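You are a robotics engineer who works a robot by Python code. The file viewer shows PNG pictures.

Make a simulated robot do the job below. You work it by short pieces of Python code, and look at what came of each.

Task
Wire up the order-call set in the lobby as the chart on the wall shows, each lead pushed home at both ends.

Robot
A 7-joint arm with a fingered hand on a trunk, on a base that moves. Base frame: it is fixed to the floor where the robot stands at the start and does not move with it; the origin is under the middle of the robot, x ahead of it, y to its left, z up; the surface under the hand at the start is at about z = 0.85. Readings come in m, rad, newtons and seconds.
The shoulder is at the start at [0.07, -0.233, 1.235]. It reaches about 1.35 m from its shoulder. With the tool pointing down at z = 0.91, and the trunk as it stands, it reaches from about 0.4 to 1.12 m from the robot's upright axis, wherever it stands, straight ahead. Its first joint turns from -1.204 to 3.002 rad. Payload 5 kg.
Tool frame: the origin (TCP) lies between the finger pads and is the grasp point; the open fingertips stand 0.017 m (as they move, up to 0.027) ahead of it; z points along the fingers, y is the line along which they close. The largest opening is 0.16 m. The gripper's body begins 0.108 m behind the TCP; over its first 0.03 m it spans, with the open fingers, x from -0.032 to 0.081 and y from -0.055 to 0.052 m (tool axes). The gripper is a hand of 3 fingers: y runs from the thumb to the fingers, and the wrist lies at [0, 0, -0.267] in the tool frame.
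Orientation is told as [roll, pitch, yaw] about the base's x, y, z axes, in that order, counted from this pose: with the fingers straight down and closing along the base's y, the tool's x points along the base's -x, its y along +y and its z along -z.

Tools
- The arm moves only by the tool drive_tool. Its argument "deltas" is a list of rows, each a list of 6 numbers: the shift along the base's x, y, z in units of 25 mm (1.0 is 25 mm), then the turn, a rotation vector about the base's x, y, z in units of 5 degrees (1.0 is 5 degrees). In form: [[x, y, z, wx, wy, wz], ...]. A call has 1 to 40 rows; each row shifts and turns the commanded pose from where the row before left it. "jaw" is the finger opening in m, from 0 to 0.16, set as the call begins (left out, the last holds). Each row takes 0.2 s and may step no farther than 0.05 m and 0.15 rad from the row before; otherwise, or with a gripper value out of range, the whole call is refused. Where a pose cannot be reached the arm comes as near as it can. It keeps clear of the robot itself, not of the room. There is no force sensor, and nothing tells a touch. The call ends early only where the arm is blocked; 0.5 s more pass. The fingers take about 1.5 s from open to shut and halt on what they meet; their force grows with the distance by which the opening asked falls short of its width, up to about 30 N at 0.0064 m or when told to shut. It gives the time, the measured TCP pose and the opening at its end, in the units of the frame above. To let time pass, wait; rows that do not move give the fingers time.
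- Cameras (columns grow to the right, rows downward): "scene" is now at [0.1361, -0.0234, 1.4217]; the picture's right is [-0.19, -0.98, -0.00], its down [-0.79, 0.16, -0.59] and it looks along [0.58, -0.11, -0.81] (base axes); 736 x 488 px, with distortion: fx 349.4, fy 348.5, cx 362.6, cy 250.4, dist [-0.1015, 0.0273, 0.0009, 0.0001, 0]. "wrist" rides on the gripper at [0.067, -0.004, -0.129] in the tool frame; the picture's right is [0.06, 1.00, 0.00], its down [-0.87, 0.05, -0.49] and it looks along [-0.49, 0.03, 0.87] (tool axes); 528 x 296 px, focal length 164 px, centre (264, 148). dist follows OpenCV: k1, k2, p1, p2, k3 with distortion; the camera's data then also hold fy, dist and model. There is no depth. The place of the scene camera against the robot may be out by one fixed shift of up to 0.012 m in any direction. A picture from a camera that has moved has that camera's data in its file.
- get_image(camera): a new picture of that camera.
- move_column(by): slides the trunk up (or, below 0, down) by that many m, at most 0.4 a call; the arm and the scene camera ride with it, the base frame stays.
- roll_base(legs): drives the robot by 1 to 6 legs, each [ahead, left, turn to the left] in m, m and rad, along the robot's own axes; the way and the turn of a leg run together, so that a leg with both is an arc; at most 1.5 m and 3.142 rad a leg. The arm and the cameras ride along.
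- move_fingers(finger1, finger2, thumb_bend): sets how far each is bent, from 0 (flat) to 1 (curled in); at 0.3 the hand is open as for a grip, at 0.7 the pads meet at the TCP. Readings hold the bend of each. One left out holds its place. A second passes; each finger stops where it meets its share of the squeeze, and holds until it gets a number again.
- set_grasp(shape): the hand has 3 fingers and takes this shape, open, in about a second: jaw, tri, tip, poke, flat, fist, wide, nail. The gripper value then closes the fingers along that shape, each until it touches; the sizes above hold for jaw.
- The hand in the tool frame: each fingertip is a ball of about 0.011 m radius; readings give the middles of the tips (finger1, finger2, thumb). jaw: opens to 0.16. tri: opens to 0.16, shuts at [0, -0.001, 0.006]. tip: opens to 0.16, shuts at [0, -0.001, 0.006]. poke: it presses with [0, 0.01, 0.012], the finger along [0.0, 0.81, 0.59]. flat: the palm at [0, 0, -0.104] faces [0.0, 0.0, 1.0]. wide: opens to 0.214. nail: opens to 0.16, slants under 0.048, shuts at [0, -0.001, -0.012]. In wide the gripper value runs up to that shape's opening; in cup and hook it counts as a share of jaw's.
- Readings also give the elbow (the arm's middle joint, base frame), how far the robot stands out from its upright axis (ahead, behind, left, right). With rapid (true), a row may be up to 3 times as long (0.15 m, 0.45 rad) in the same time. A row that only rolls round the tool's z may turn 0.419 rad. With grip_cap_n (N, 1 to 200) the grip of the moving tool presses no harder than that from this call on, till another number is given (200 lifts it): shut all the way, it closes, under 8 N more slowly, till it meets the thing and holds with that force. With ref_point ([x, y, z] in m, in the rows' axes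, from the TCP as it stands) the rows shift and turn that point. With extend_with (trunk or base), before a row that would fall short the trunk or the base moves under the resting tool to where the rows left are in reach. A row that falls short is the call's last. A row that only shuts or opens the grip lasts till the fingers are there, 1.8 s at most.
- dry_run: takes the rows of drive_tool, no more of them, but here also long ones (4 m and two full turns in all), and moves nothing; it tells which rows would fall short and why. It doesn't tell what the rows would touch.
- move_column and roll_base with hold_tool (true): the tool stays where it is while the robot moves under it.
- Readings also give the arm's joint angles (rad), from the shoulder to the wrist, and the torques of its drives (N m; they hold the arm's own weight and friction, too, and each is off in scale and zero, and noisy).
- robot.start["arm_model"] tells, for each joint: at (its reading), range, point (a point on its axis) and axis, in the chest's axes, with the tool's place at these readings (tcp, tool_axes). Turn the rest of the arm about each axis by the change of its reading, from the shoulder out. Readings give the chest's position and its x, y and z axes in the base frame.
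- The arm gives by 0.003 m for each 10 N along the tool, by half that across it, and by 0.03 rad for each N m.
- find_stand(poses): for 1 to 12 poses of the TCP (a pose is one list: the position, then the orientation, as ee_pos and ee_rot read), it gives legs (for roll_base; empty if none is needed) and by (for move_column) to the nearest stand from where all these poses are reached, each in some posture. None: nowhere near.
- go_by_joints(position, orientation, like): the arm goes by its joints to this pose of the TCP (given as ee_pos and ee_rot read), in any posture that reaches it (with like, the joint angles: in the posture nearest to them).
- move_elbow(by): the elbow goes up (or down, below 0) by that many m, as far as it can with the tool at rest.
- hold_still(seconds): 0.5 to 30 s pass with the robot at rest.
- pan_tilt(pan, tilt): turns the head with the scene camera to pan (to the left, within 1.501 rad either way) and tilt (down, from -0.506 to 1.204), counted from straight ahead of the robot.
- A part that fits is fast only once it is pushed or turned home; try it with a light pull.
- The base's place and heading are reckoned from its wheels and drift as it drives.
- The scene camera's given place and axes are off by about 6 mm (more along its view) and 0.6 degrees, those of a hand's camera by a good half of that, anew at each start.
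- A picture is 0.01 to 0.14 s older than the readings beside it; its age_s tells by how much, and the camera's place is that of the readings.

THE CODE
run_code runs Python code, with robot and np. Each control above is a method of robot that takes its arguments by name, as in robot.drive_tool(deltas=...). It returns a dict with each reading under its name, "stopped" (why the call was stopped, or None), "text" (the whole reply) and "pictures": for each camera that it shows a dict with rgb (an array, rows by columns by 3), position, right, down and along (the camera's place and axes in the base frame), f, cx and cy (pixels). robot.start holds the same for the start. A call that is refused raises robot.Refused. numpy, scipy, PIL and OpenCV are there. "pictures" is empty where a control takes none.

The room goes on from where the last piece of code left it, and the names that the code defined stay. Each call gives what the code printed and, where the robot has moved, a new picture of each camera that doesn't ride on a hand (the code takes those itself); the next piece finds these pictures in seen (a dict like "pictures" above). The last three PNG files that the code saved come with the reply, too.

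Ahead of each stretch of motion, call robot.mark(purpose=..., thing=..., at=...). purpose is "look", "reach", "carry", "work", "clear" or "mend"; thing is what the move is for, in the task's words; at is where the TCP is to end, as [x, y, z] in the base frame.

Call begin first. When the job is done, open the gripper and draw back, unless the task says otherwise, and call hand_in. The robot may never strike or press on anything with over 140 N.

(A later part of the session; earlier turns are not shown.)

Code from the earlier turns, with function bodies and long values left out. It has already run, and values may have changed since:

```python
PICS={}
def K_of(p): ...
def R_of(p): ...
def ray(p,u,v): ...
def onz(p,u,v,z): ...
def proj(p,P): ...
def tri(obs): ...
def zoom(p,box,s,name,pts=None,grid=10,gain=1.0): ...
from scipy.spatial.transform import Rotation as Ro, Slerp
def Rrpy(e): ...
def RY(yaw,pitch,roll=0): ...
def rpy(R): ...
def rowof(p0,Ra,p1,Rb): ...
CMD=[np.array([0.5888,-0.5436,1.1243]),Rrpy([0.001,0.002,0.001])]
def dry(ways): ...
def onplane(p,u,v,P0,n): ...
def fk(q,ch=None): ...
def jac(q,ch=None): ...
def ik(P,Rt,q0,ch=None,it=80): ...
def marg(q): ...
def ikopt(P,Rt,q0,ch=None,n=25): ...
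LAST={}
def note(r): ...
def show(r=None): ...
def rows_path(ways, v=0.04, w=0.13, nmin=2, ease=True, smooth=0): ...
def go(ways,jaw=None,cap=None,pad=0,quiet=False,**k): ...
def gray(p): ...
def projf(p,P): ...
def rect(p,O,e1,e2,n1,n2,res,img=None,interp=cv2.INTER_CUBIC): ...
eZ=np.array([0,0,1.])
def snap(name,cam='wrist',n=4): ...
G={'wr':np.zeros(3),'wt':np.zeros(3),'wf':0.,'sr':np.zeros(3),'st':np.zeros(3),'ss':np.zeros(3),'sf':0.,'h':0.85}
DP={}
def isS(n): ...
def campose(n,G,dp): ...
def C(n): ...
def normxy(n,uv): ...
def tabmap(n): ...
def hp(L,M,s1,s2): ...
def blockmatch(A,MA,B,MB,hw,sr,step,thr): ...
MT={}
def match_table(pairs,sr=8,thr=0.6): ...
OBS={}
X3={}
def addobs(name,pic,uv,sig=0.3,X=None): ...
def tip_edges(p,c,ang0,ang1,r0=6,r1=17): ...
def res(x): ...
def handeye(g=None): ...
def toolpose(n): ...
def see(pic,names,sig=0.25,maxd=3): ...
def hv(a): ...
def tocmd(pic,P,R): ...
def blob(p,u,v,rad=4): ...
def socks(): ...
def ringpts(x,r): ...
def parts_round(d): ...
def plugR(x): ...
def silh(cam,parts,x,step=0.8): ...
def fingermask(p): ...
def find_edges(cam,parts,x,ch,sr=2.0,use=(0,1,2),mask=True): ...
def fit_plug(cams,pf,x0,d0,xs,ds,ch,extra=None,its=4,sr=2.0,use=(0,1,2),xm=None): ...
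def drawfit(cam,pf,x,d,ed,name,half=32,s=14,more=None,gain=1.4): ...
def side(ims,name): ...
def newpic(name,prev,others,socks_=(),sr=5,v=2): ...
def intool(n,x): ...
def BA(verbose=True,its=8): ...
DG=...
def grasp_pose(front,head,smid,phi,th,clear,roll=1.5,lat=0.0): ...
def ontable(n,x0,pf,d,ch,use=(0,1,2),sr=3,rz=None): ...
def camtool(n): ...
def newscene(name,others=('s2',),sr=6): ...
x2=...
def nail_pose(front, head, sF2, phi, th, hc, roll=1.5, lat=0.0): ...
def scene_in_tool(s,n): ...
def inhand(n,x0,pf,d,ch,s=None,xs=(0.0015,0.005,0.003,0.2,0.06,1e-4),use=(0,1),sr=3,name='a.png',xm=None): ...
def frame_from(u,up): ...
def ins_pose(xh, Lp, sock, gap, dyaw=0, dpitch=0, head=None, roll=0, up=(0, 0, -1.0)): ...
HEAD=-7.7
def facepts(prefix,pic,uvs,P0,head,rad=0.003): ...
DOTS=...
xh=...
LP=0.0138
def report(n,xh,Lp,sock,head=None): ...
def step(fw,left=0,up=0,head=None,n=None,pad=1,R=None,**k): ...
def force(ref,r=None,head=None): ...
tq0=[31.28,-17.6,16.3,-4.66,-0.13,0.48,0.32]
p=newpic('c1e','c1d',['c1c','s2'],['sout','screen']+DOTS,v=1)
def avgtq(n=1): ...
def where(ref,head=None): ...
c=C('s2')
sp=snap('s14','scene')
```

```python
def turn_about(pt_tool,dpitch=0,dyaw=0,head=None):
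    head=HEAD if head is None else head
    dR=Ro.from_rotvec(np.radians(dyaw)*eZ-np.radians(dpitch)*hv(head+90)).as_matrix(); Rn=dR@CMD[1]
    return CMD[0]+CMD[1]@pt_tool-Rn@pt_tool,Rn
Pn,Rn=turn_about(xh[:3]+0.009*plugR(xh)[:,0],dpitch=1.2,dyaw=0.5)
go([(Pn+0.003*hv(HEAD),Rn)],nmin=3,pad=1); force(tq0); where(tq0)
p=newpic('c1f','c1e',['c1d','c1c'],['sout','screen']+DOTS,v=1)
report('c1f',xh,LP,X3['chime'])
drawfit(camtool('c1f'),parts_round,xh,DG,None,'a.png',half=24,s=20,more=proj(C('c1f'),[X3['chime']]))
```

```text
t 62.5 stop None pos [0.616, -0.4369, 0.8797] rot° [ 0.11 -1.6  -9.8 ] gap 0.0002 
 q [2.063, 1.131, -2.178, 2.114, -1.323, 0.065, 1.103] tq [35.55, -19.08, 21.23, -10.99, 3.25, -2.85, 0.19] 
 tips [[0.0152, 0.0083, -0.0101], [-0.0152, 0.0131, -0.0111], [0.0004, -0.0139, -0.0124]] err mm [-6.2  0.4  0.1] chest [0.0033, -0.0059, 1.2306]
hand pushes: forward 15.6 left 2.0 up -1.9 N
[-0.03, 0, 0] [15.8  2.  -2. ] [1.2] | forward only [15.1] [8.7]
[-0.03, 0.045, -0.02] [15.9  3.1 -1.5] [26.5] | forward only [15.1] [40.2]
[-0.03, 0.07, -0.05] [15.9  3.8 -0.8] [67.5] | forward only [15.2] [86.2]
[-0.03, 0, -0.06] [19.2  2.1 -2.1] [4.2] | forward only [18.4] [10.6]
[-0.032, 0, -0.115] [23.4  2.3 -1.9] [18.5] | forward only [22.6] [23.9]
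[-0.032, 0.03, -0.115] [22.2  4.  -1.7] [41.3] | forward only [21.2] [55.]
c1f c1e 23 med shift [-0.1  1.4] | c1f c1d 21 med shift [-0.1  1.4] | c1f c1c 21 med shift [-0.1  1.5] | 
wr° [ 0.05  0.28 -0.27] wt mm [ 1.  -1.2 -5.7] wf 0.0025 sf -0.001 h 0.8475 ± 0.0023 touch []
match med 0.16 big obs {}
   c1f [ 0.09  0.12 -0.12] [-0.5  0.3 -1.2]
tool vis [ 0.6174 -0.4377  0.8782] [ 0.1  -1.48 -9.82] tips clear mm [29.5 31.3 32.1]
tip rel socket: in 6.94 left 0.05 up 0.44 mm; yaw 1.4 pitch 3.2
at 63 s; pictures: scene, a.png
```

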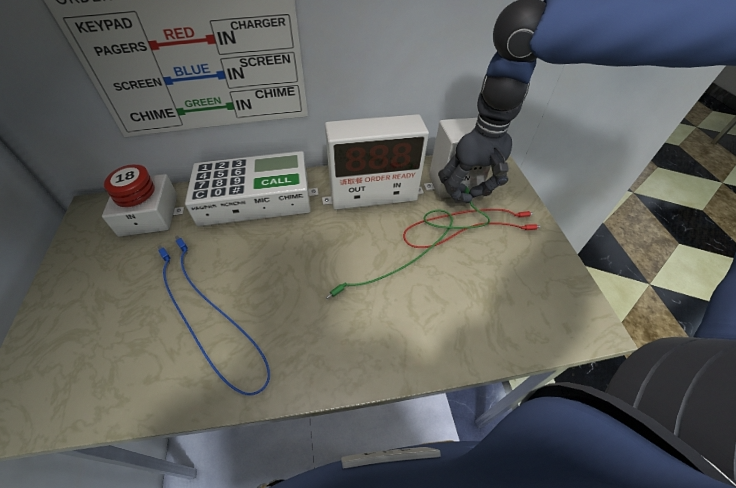

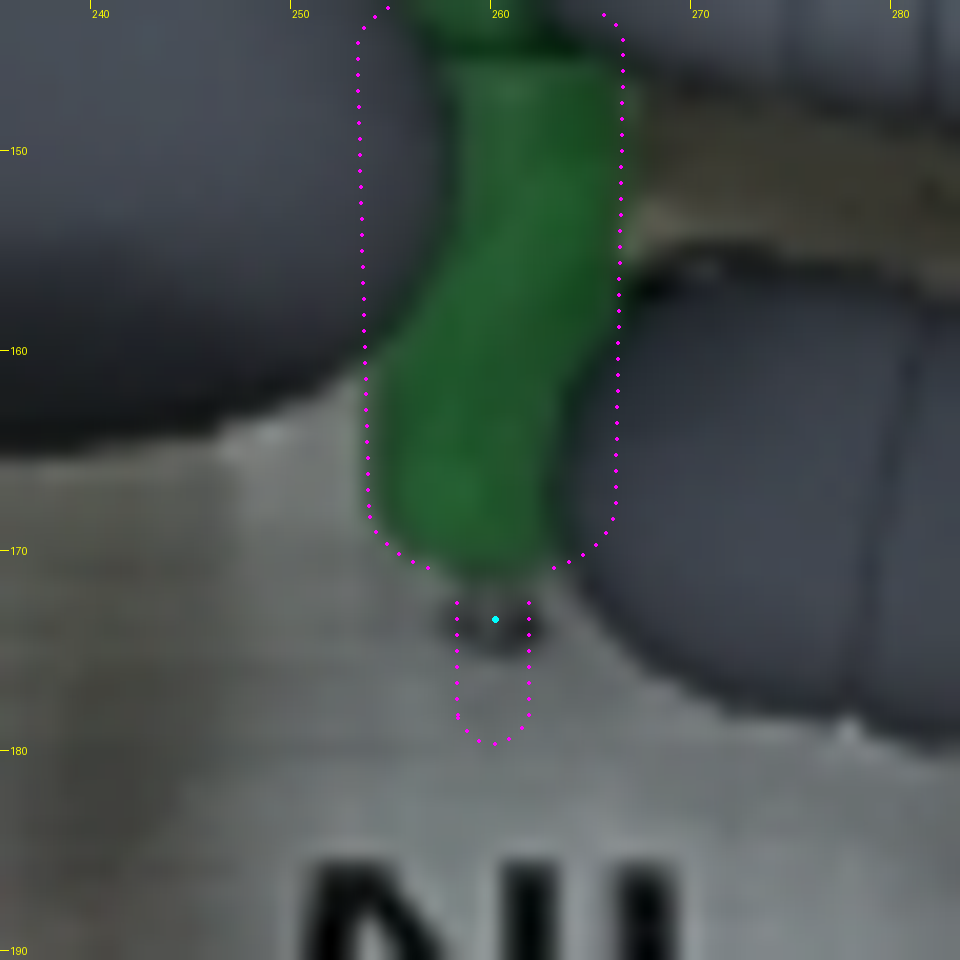

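```python
def push_pose(front,head,sF2,phi=8,th=10,up=0.0):
    R=RY(head+phi,th,0); F2=np.array([-0.015,0.016,-0.0115]); TH=np.array([0,-0.017,-0.013])
    mid=(F2+TH)/2; d=(R@(F2-mid))@hv(head)
    P=np.array(front)-(sF2+d)*hv(head)-R@mid
    P[2]=front[2]+up-(R@np.array([0,0,-0.0122]))[2]
    return P,R
go([(CMD[0]-0.005*hv(HEAD),CMD[1])],nmin=2,quiet=True); force(tq0)
go([(CMD[0],CMD[1])],jaw=0.022,nmin=2,quiet=True)
p=newpic('c1g','c1f',['c1d','c1c'],['sout','screen']+DOTS,v=0)
def insock(n,sock,depth0,pf,d,Lp,ch,head=None,name='a.png',use=(0,1,2),sr=3,ang=(0.05,0.03)):
    head=HEAD if head is None else head
    x0=np.r_[sock-(Lp-depth0)*hv(head),np.radians(head),0,0]
    def ex(z):
        u=plugR(z)[:,0]; t=((sock-z[:3])@hv(head))/(u@hv(head)); q=z[:3]+t*u-sock
        return [q@hv(head+90)/0.0002,q[2]/0.0002]
    x,_,ED,sd=fit_plug([C(k) for k in np.atleast_1d(n)],pf,x0,d,[0.005]*3+[ang[0],ang[1],1e-4],[1e-5]*len(d),ch,extra=ex,use=use,sr=sr,its=6)
    k=np.atleast_1d(n)[-1]; pv,Rv=toolpose(k); T=PICS[k]['tips']@Rv.T+pv
    print('body front from face %.2f mm (±%.2f), yaw %.1f pitch %.1f'%((sock-x[:3])@hv(head)*1e3,sd[0]*1e3,np.degrees(x[3])-head,np.degrees(x[4])),'tips in plug frame',np.round((T-x[:3])@plugR(x)*1e3,1).tolist())
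    if name: drawfit(C(k),pf,x,d,ED[-1],name,half=36,s=13,more=proj(C(k),[sock]))
    return x
xs=insock('c1g',X3['chime'],0.007,parts_round,DG,LP,0,use=(0,2))
```

```text
hand pushes: forward 3.5 left 1.2 up -2.3 N
c1g c1f 22 med shift [ 0.2 -1.8] | c1g c1d 22 med shift [ 0.2 -1.8] | c1g c1c 22 med shift [ 0.2 -1.8] | 
tool vis [ 0.6177 -0.4376  0.8777] [ 0.24 -1.59 -9.78] tips clear mm [30.7 31.5 32. ]
body front from face 7.63 mm (±0.47), yaw 0.7 pitch -0.1 tips in plug frame [[-36.3, 23.7, 5.7], [-5.8, 22.7, 6.6], [-23.7, -22.1, 7.1]]
at 65 s; pictures: scene, a.png
```

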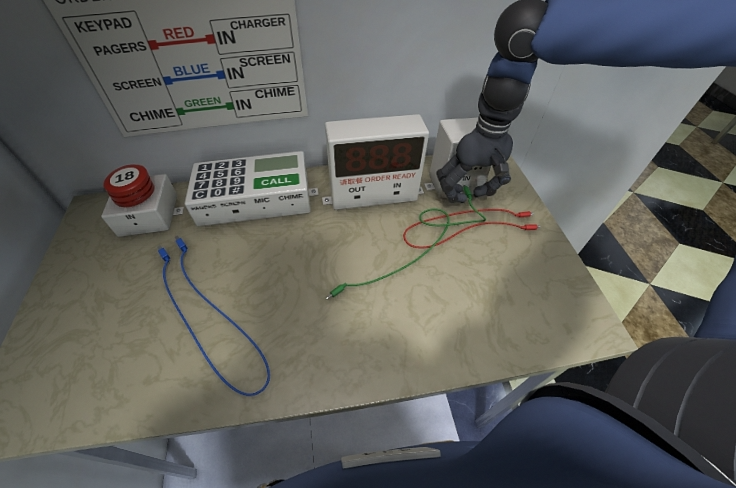

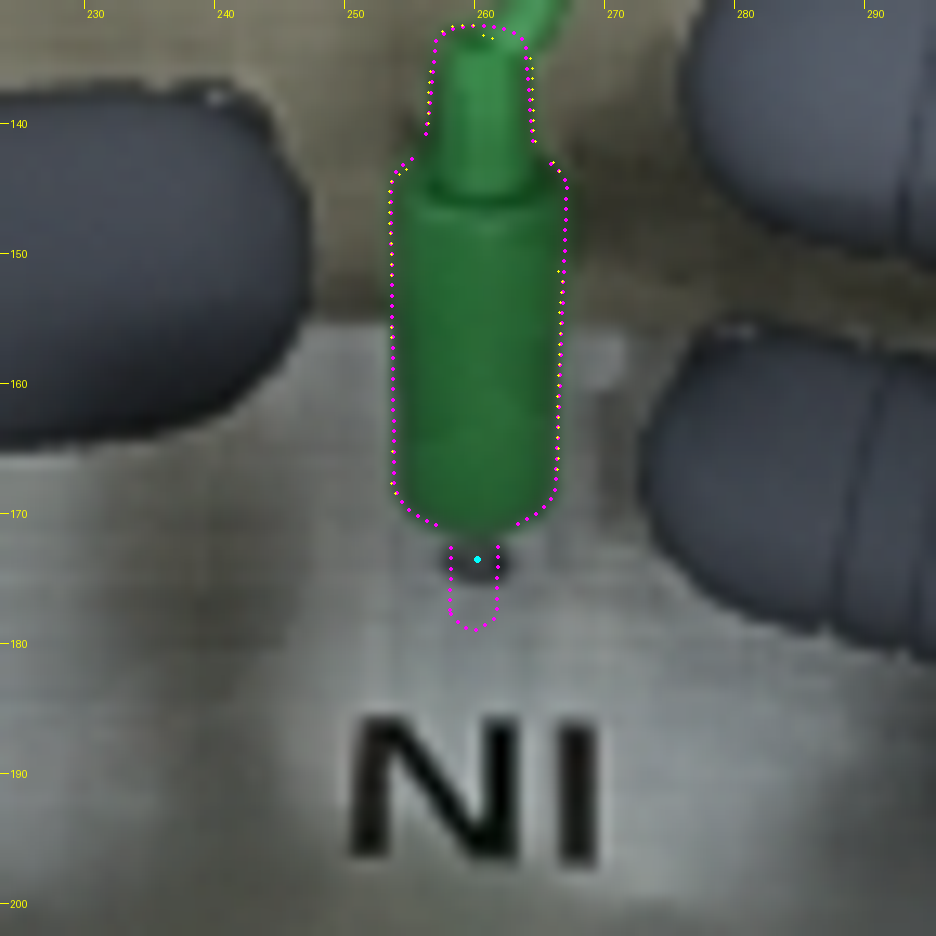

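```python
front=X3['chime']-0.007*hv(HEAD)
P,R=push_pose(front,HEAD,0.013,phi=8,th=10,up=-0.0007); Pc,Rc=tocmd('c1g',P,R)
dry([(Pc,Rc),(Pc+0.012*hv(HEAD),Rc)])
go([(Pc,Rc)],v=0.005,w=0.05,pad=1)
p=newpic('c1h','c1g',['c1d','c1c','c1b'],['sout','screen']+DOTS,v=1)
xs=insock(['c1g','c1h'],X3['chime'],0.007,parts_round,DG,LP,0,use=(0,2))
tq1=LAST['joint torques']
```

```text
every row is in reach
fingertips at the last pose, as now bent (base frame): [[0.611, -0.419, 0.882], [0.64, -0.417, 0.887], [0.625, -0.462, 0.885]]
t 66.4 stop None pos [0.6173, -0.4368, 0.874] rot° [ 0.11 -9.97  0.  ] gap 0.0231 
 q [2.061, 1.21, -2.183, 2.201, -1.25, -0.098, 0.942] tq [27.72, -16.81, 16.02, -4.21, 0.54, 0.43, 0.35] 
 tips [[0.015, 0.0213, -0.0118], [-0.0155, 0.0217, -0.0118], [0.0002, -0.0239, -0.0129]] err mm [1.2 1.1 1.6] chest [0.0044, -0.0075, 1.2371]
c1h c1g 18 med shift [3.2 0.3] | c1h c1d 19 med shift [3.2 0.1] | c1h c1c 21 med shift [3.3 0.1] | c1h c1b 22 med shift [3.4 0. ] | 
skip c1h screen [-4.6 -3.4]
wr° [ 0.03  0.28 -0.26] wt mm [ 1.  -1.3 -5.7] wf 0.0026 sf -0.0009 h 0.8478 ± 0.0023 touch []
match med 0.16 big obs {}
   c1h [-0.   -0.02 -0.03] [ 0.4 -1.3 -2. ]
tool vis [ 0.617  -0.4382  0.8722] [ 0.16 -9.95 -0.  ] tips clear mm [22.4 27.7 25.9]
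body front from face 7.12 mm (±0.30), yaw 0.7 pitch 2.2 tips in plug frame [[-42.2, 20.1, -0.5], [-12.2, 24.2, 3.7], [-22.2, -23.0, 2.3]]
at 66 s; pictures: scene, a.png
```

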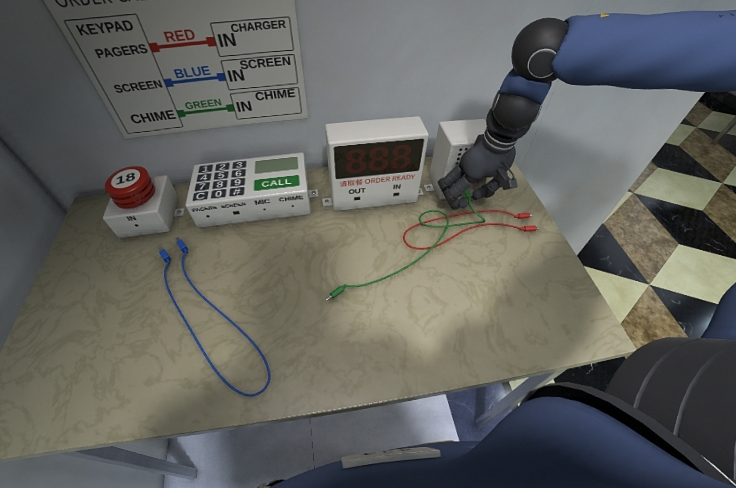

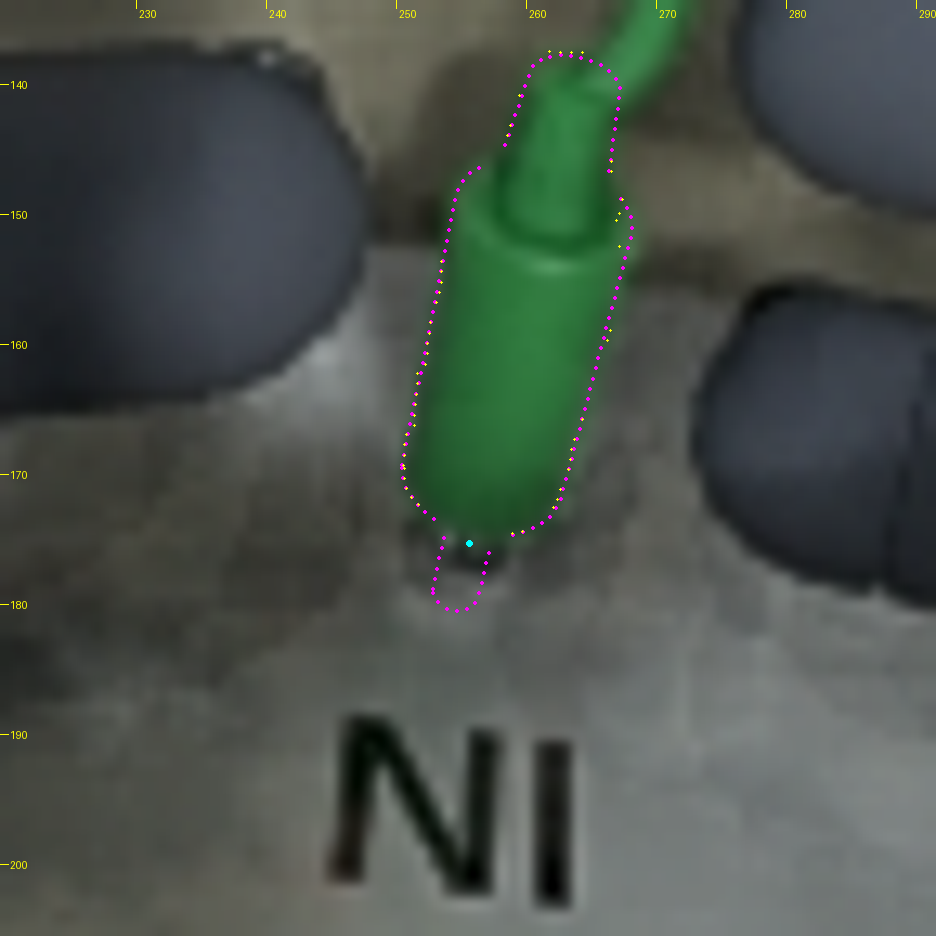

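```python
go([(CMD[0]-0.0018*eZ+0.0003*hv(HEAD+90),CMD[1])],nmin=1,quiet=True)
go([(CMD[0],CMD[1])],jaw=0.0,cap=30,nmin=3); force(tq1)
p=newpic('c1i','c1h',['c1g','c1c'],['sout']+DOTS,v=0)
xs=insock('c1i',X3['chime'],0.007,parts_round,DG,LP,0,use=(0,2))
```

```text
t 68.5 stop None pos [0.6156, -0.437, 0.8703] rot° [ 0.23 -9.97 -0.11] gap 0.0061 
 q [2.058, 1.211, -2.185, 2.203, -1.248, -0.101, 0.942] tq [28.74, -16.75, 16.03, -3.41, 0.74, -0.05, 0.1] 
 tips [[0.0148, 0.0105, -0.0118], [-0.0145, 0.0118, -0.0128], [0.0012, -0.0151, -0.0142]] err mm [-0.5  0.6 -0.3] chest [0.0046, -0.0074, 1.2371]
hand pushes: forward 1.2 left -0.1 up 0.1 N
c1i c1h 24 med shift [-2.3 -0.1] | c1i c1g 20 med shift [-2.2 -0. ] | c1i c1c 22 med shift [-2.2 -0.1] | 
tool vis [ 0.6161 -0.4383  0.8697] [ 0.23 -9.93 -0.13] tips clear mm [20.2 26.2 24.8]
body front from face 6.33 mm (±0.87), yaw 3.5 pitch -0.7 tips in plug frame [[-41.9, 11.5, -5.3], [-13.4, 14.8, 1.1], [-27.2, -13.2, -0.5]]
at 69 s; pictures: scene, a.png
```

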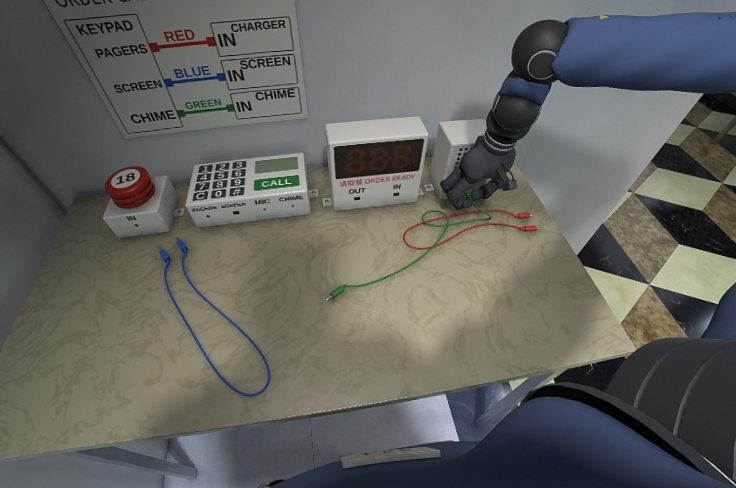

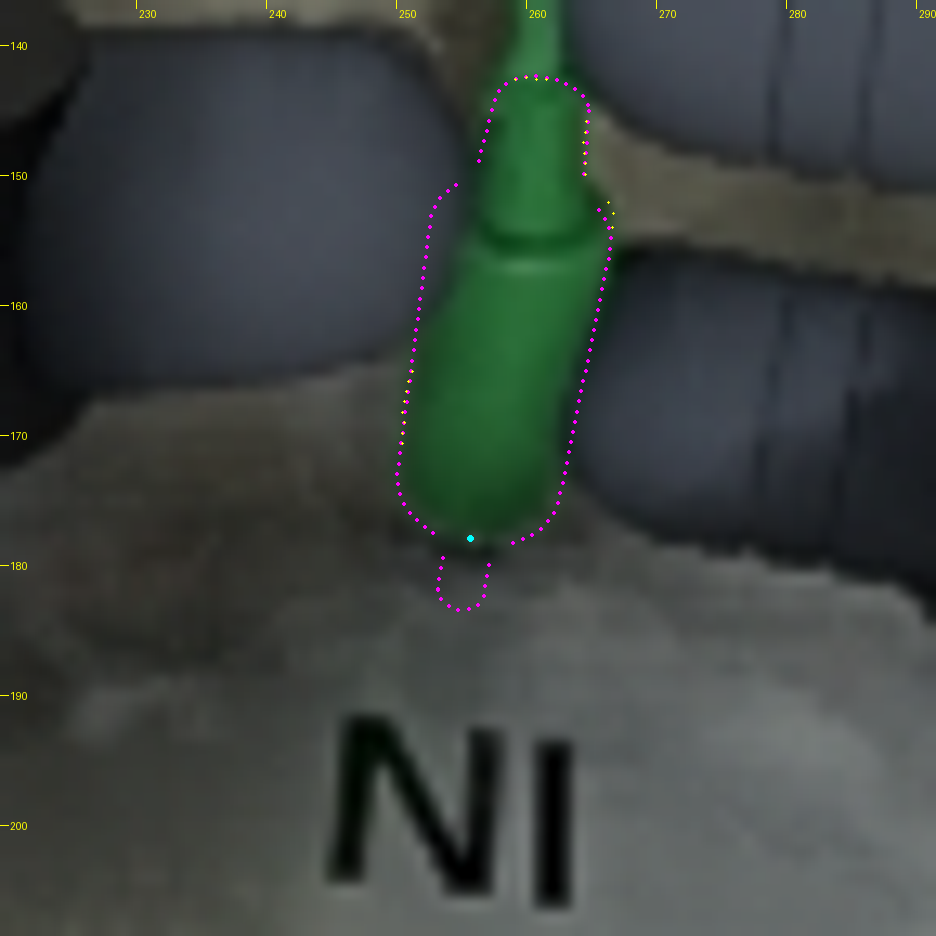

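```python
xh_b=intool('c1i',xs)
step(5,1.3,0.3); force(tq1)
p=newpic('c1j','c1i',['c1h','c1c'],['sout']+DOTS,v=0)
report('c1j',xh_b,LP,X3['chime'])
pv,Rv=toolpose('c1j'); dep=LP-(X3['chime']-(pv+Rv@xh_b[:3]))@hv(HEAD)
xs=insock('c1j',X3['chime'],dep,parts_round,DG,LP,0,use=(0,2))
```

```text
t 69.5 stop None pos [0.6187, -0.4371, 0.872] rot° [  0.23 -10.08  -0.11] gap 0.0048 
 q [2.054, 1.206, -2.182, 2.196, -1.244, -0.099, 0.941] tq [31.53, -19.25, 19.61, -7.07, 2.81, -1.76, 0.27] 
 tips [[0.0148, 0.0105, -0.0118], [-0.0147, 0.0111, -0.0136], [0.0012, -0.0151, -0.0142]] err mm [-2.6 -0.1  1.1] chest [0.0024, -0.0072, 1.237]
hand pushes: forward 10.0 left 2.0 up -0.1 N
c1j c1i 26 med shift [1.1 2. ] | c1j c1h 23 med shift [1.1 2. ] | c1j c1c 21 med shift [1.1 1.9] | 
tool vis [ 0.6187 -0.4377  0.8702] [ 0.26 -9.96 -0.11] tips clear mm [20.4 27.3 25. ]
tip rel socket: in 10.11 left 1.37 up 0.20 mm; yaw 3.6 pitch -0.7
body front from face 3.49 mm (±0.74), yaw 1.2 pitch -0.4 tips in plug frame [[-42.5, 10.3, -4.8], [-14.0, 14.1, 2.3], [-26.8, -13.7, -0.1]]
at 70 s; pictures: scene, a.png
```

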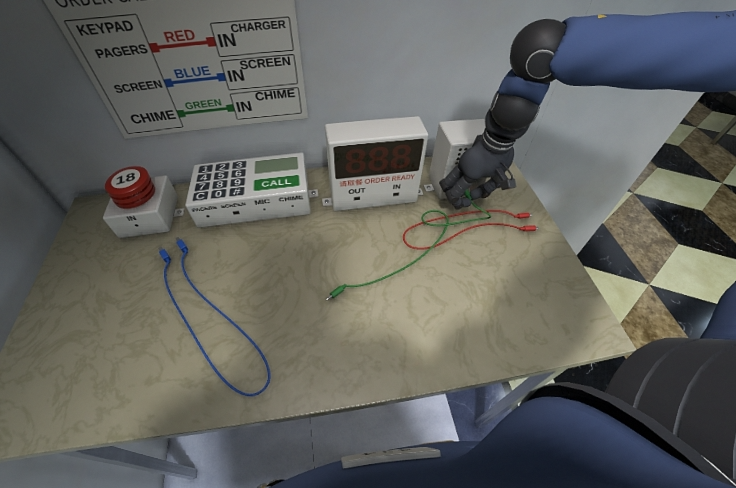

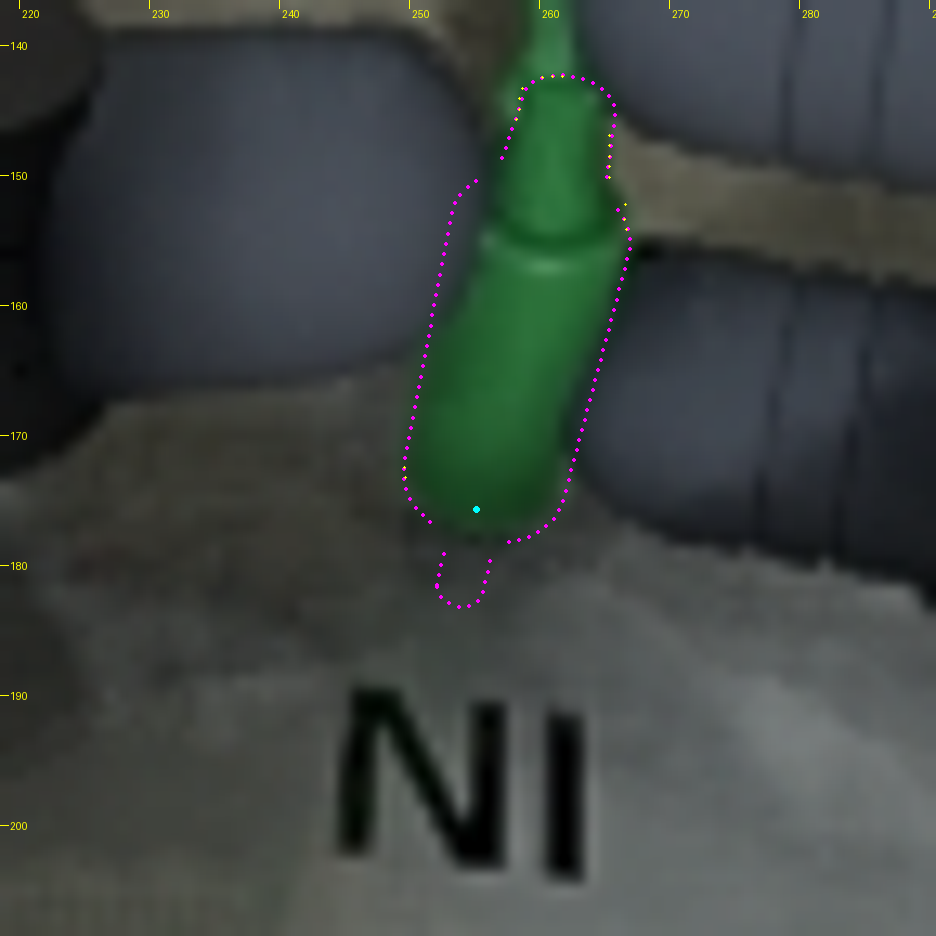

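```python
step(7,0.1,0); force(tq1); where(tq1)
p=newpic('c1k','c1j',['c1h','c1c'],['sout']+DOTS,v=0)
report('c1k',xh_b,LP,X3['chime'])
pv,Rv=toolpose('c1k'); dep=LP-(X3['chime']-(pv+Rv@xh_b[:3]))@hv(HEAD)
xs=insock('c1k',X3['chime'],dep,parts_round,DG,LP,0,use=(0,2))
```

```text
t 70.4 stop None pos [0.6222, -0.4364, 0.8716] rot° [  0.23 -10.2   -0.06] gap 0.0047 
 q [2.049, 1.201, -2.18, 2.185, -1.241, -0.099, 0.937] tq [33.75, -19.67, 20.93, -10.02, 3.47, -2.58, 0.18] 
 tips [[0.0148, 0.0105, -0.0118], [-0.0147, 0.0111, -0.0136], [-0.0005, -0.0157, -0.0149]] err mm [-6.   1.4  0.7] chest [0.0028, -0.0059, 1.2376]
hand pushes: forward 14.0 left 1.7 up 0.4 N
[-0.03, 0, 0] [14.2  1.8  0.3] [2.1] | forward only [14.2] [8.7]
[-0.03, 0.045, -0.02] [13.7  2.4  1. ] [30.7] | forward only [13.8] [42.8]
[-0.03, 0.07, -0.05] [13.4  2.5  1.7] [68.5] | forward only [13.6] [83.9]
[-0.03, 0, -0.06] [17.2  2.   0.4] [4.7] | forward only [17.2] [10.9]
[-0.032, 0, -0.115] [20.6  2.4  1. ] [17.3] | forward only [21.] [24.4]
[-0.032, 0.03, -0.115] [19.1  3.4  1.2] [43.2] | forward only [19.2] [57.9]
c1k c1j 25 med shift [ 0.4 -1.4] | c1k c1h 22 med shift [ 0.4 -1.5] | c1k c1c 23 med shift [ 0.3 -1.5] | 
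tool vis [ 0.6235 -0.4378  0.8699] [  0.26 -10.04  -0.09] tips clear mm [19.9 26.9 25.6]
tip rel socket: in 14.93 left 1.93 up -0.20 mm; yaw 3.6 pitch -0.6
body front from face -0.40 mm (±0.59), yaw 0.8 pitch -1.9 tips in plug frame [[-41.5, 10.3, -6.2], [-13.2, 14.3, 1.6], [-24.1, -14.0, -0.1]]
at 70 s; pictures: scene, a.png
```

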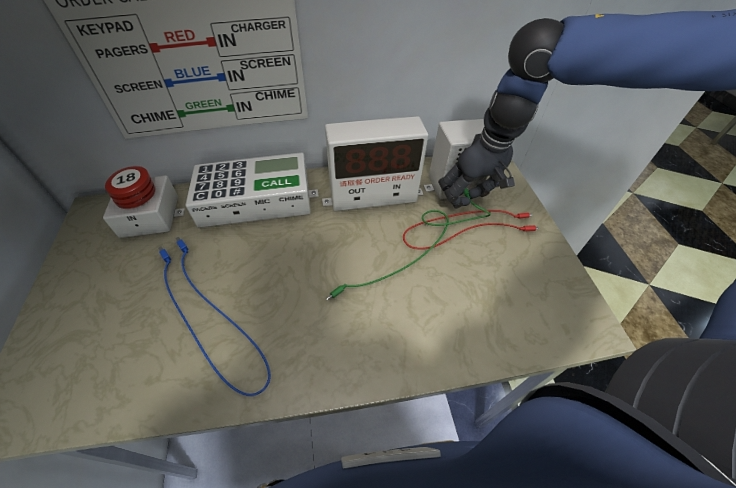

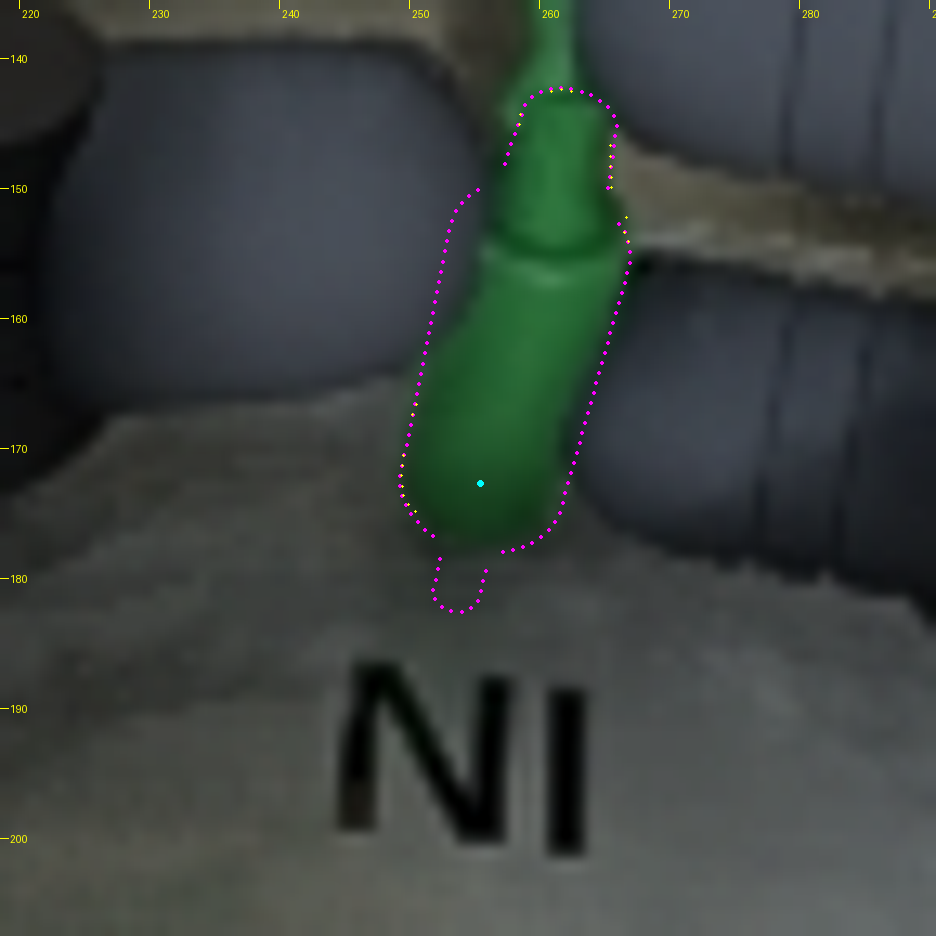

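```python
step(3,0,0,n=2); force(tq1)
p=newpic('c1l','c1k',['c1h','c1c'],['sout']+DOTS,v=0)
report('c1l',xh_b,LP,X3['chime'])
step(-8.5,0,0,n=3); force(tq1)
p=newpic('c1m','c1k',['c1h','c1c'],['sout']+DOTS,v=0)
report('c1m',xh_b,LP,X3['chime'])
side([zoom(PICS[n],(225,135,295,205),9,None,gain=1.6) for n in ['c1k','c1l','c1m']],'a.png')
```

```text
t 71.1 stop None pos [0.6245, -0.4377, 0.8705] rot° [  0.23 -10.2   -0.11] gap 0.0047 
 q [2.046, 1.197, -2.178, 2.182, -1.239, -0.099, 0.935] tq [34.97, -20.52, 23.94, -13.5, 5.42, -4.65, 0.01] 
 tips [[0.0148, 0.0105, -0.0118], [-0.0147, 0.0111, -0.0136], [-0.0003, -0.0152, -0.0149]] err mm [-6.7  0.5 -0.4] chest [0.0004, -0.007, 1.2367]
hand pushes: forward 23.9 left 2.9 up -2.3 N
c1l c1k 27 med shift [0.  0.1] | c1l c1h 23 med shift [0. 0.] | c1l c1c 23 med shift [0. 0.] | 
tool vis [ 0.6241 -0.4377  0.8697] [  0.21 -10.06  -0.11] tips clear mm [19.7 26.7 25.3]
tip rel socket: in 15.54 left 2.08 up -0.38 mm; yaw 3.6 pitch -0.6
t 72.0 stop None pos [0.6224, -0.4371, 0.8714] rot° [  0.23 -10.2   -0.11] gap 0.0042 
 q [2.047, 1.204, -2.173, 2.19, -1.246, -0.101, 0.941] tq [27.97, -17.96, 16.52, -3.33, 1.36, 0.3, 0.03] 
 tips [[0.0148, 0.0105, -0.0118], [-0.0147, 0.0111, -0.0136], [0.0003, -0.0164, -0.0146]] err mm [-0.4  0.   0.5] chest [0.0042, -0.006, 1.2354]
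hand pushes: forward 1.3 left 2.0 up -0.7 N
c1m c1k 27 med shift [-0.2 -0.1] | c1m c1h 23 med shift [-0.2 -0. ] | c1m c1c 23 med shift [-0.2 -0.2] | 
tool vis [ 0.6232 -0.4373  0.8701] [  0.27 -10.12  -0.13] tips clear mm [20.1 27.  25.2]
tip rel socket: in 14.67 left 2.36 up -0.01 mm; yaw 3.6 pitch -0.6
at 72 s; pictures: scene, a.png
```

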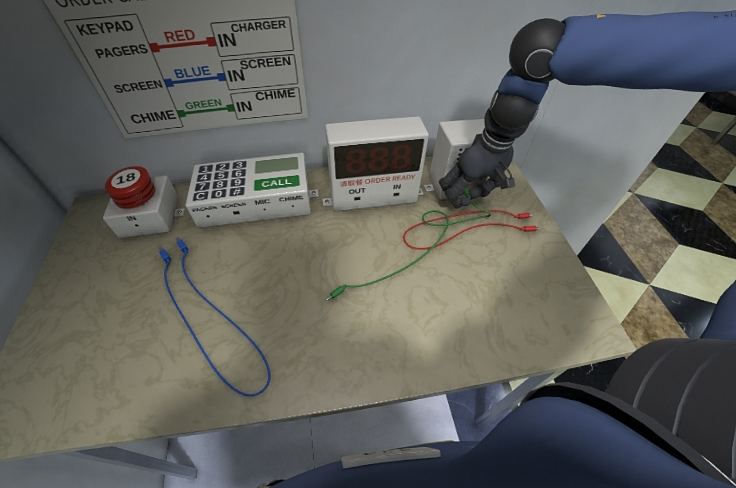

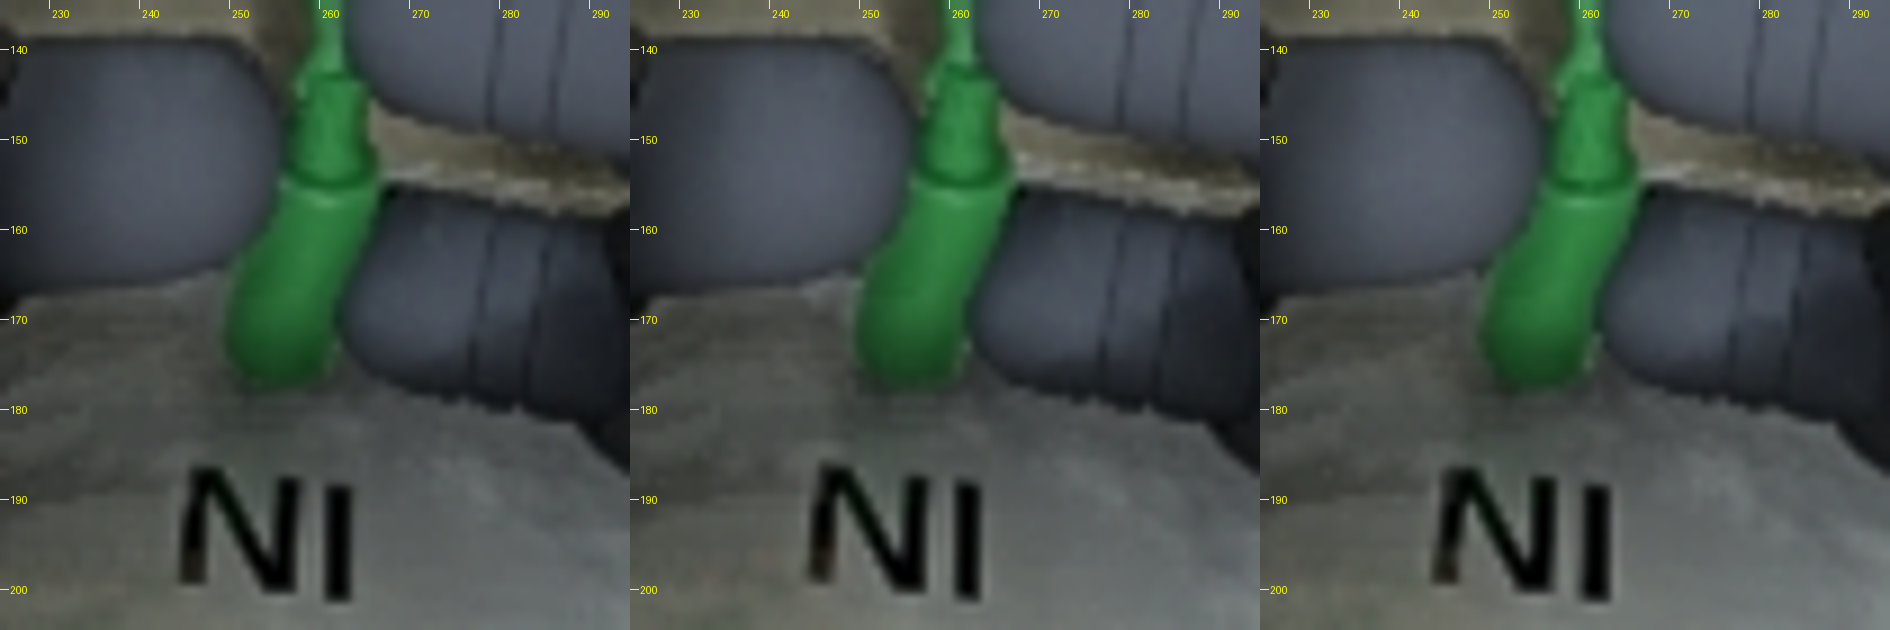

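```python
step(-1.5,0,0,n=1); force(tq1)
p=newpic('c1n','c1m',['c1h'],['sout']+DOTS,v=0)
report('c1n',xh_b,LP,X3['chime'])
robot.mark(purpose='clear',thing='green lead plug',at=list(CMD[0]-0.03*hv(HEAD)+[0,0,0.06]))
go([(CMD[0],CMD[1])],jaw=0.024,nmin=2,quiet=True)
p=newpic('c1o','c1m',['c1h'],['sout']+DOTS,v=0)
xs=insock('c1o',X3['chime'],LP,parts_round,DG,LP,0,use=(0,2),ang=(0.03,0.01))
```

```text
t 72.5 stop None pos [0.622, -0.437, 0.8714] rot° [  0.17 -10.03  -0.17] gap 0.0043 
 q [2.047, 1.204, -2.173, 2.19, -1.246, -0.099, 0.941] tq [27.41, -17.41, 15.47, -1.61, 0.29, 1.68, 0.24] 
 tips [[0.0148, 0.0105, -0.0118], [-0.0147, 0.0111, -0.0136], [0.0003, -0.0164, -0.0146]] err mm [ 0.7 -0.1  0.5] chest [0.0046, -0.006, 1.2354]
hand pushes: forward -4.9 left 1.6 up 2.0 N
c1n c1m 27 med shift [-1.5  0.2] | c1n c1h 23 med shift [-1.6  0.3] | 
tool vis [ 0.6229 -0.4371  0.8701] [ 0.29 -9.96 -0.18] tips clear mm [20.2 27.  25.3]
tip rel socket: in 14.31 left 2.48 up -0.07 mm; yaw 3.5 pitch -0.7
c1o c1m 25 med shift [-1.1  0.5] | c1o c1h 23 med shift [-1.1  0.6] | 
tool vis [ 0.6207 -0.4373  0.8695] [ 0.24 -9.92 -0.03] tips clear mm [19.8 25.  22.6]
body front from face 0.54 mm (±0.31), yaw 0.1 pitch 0.2 tips in plug frame [[-45.4, 22.9, -4.9], [-16.4, 25.8, 0.2], [-24.0, -22.6, -2.2]]
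at 74 s; pictures: scene, a.png
```

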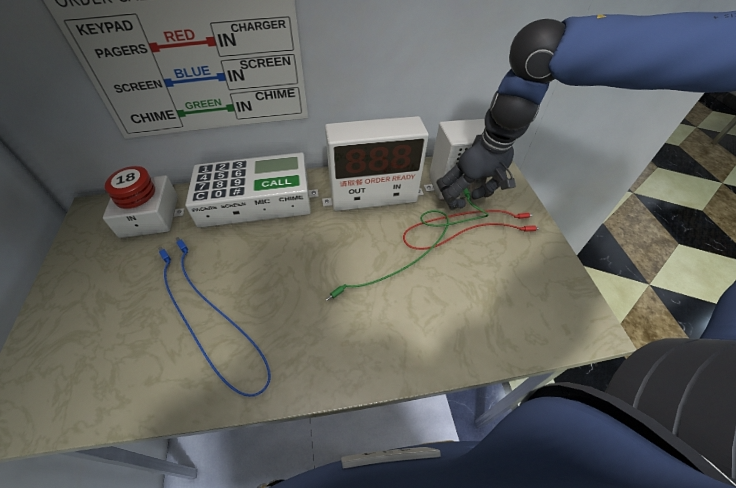

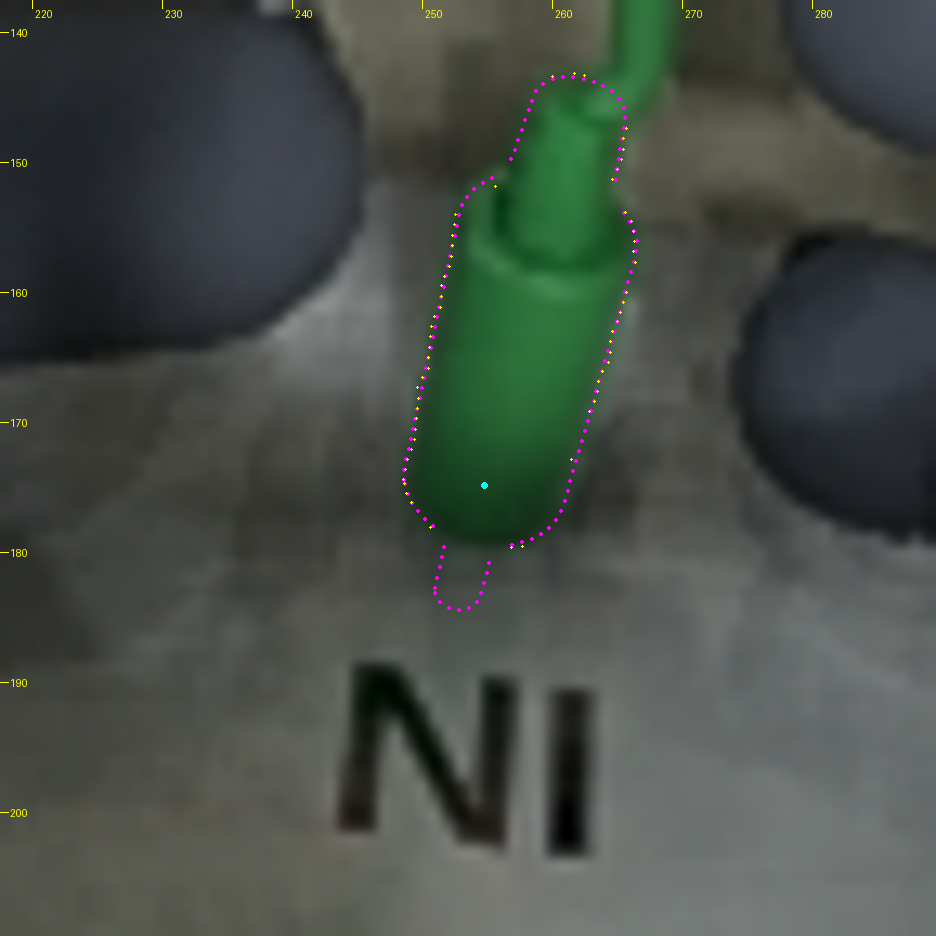

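```python
def prune(names):
    for k in list(MT):
        if any(n in k for n in names): del MT[k]
    for k in list(OBS):
        if k[1] in names: del OBS[k]
prune(['c1d','c1e','c1f','c1g','c1i','c1j','c1k','c1l','c1m','c1n','c1o','g1m','g1o','g1p','g1k','s10','s11','s12','s13','s8'])
newscene('s15'); BA(0)
def scenefit(s,uv,head,pf,d,ch,rz,name='a.png'):
    f0=onz(C(s),*uv,G['h']+rz)
    x,_,ED,sd=fit_plug([C(s)],pf,[*f0,np.radians(head),0,0],d,[0.005]*3+[0.15,0.003,1e-4],[1e-5]*len(d),ch,extra=lambda z:[(z[2]-G['h']-rz)/0.0001],use=(0,2),its=6)
    print('plug',x[:3],round(np.degrees(x[3]),1))
    im=drawfit(C(s),pf,x,d,ED[0],name,half=22,s=16); return x
x2=scenefit('s15',proj(C('s15'),x2[:3])[0],115,parts_round,DG,0,0.006)
def wtool(P,R): return np.array(P)+[0,0,0.001],R   # vision frame to command frame away from any hand picture
P,R=nail_pose(x2[:3],np.degrees(x2[3]),0.0075,0,1.5,0.045,roll=1.0); Pc,Rc=wtool(P,R)
ways=[(CMD[0]-0.012*hv(HEAD)+[0,0,0.035],CMD[1]),(CMD[0]-0.07*hv(HEAD)+[0,0.04,0.075],RY(15,5)),(Pc+[0.005,-0.06,0.05],RY(100,2,1)),(Pc,Rc)]
dry(ways)
robot.mark(purpose='reach',thing='green lead, second plug',at=list(Pc-[0,0,0.03]))
go(ways,v=0.035,w=0.14,smooth=2,pad=1,jaw=0.02)
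p=snap('g2a'); DP['g2a']=DP['g1l'].copy(); match_table([('g2a',n) for n in ['g1l','g1b','s2']],sr=6); BA(1)
x2,ed=ontable('g2a',x2,parts_round,DG,0)
drawfit(C('g2a'),parts_round,x2,DG,ed,'b.png',half=50,s=9,gain=1.4)
```

```text
s15 s2 774 med shift [-0.   0.1] | 
plug [ 0.4698 -0.0777  0.8539] 115.3
every row is in reach
fingertips at the last pose, as now bent (base frame): [[0.464, -0.121, 0.894], [0.452, -0.094, 0.895], [0.501, -0.087, 0.895]]
t 77.9 stop None pos [0.4799, -0.0975, 0.8827] rot° [  1.38  -1.38 115.11] gap 0.0197 
 q [1.953, 0.532, -2.007, 2.436, -1.155, 0.065, -0.169] tq [38.52, -3.16, 12.81, -3.53, 0.2, 0.64, 0.23] 
 tips [[0.0144, 0.0208, -0.0129], [-0.0153, 0.0194, -0.0103], [0.0001, -0.0228, -0.0127]] err mm [1.  0.7 0.7] chest [0.0057, -0.0041, 1.2355]
g2a g1l 116 med shift [2. 1.] | g2a g1b 85 med shift [2.  1.1] | g2a s2 133 med shift [1.9 1.2] | 
wr° [ 0.03  0.28 -0.29] wt mm [ 1.  -1.3 -5.7] wf 0.002 sf -0.0014 h 0.8482 ± 0.0024 touch []
match med 0.17 big obs {}
   g2a [0.09 0.16 0.01] [-0.5 -1.3 -1.4]
plug [ 0.4696 -0.0779  0.8542] 115.1 tips in plug frame mm [[-38.2, 20.6, 39.1], [-8.4, 19.3, 37.1], [-23.8, -23.0, 38.1]]
at 78 s; pictures: scene, a.png, b.png
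```

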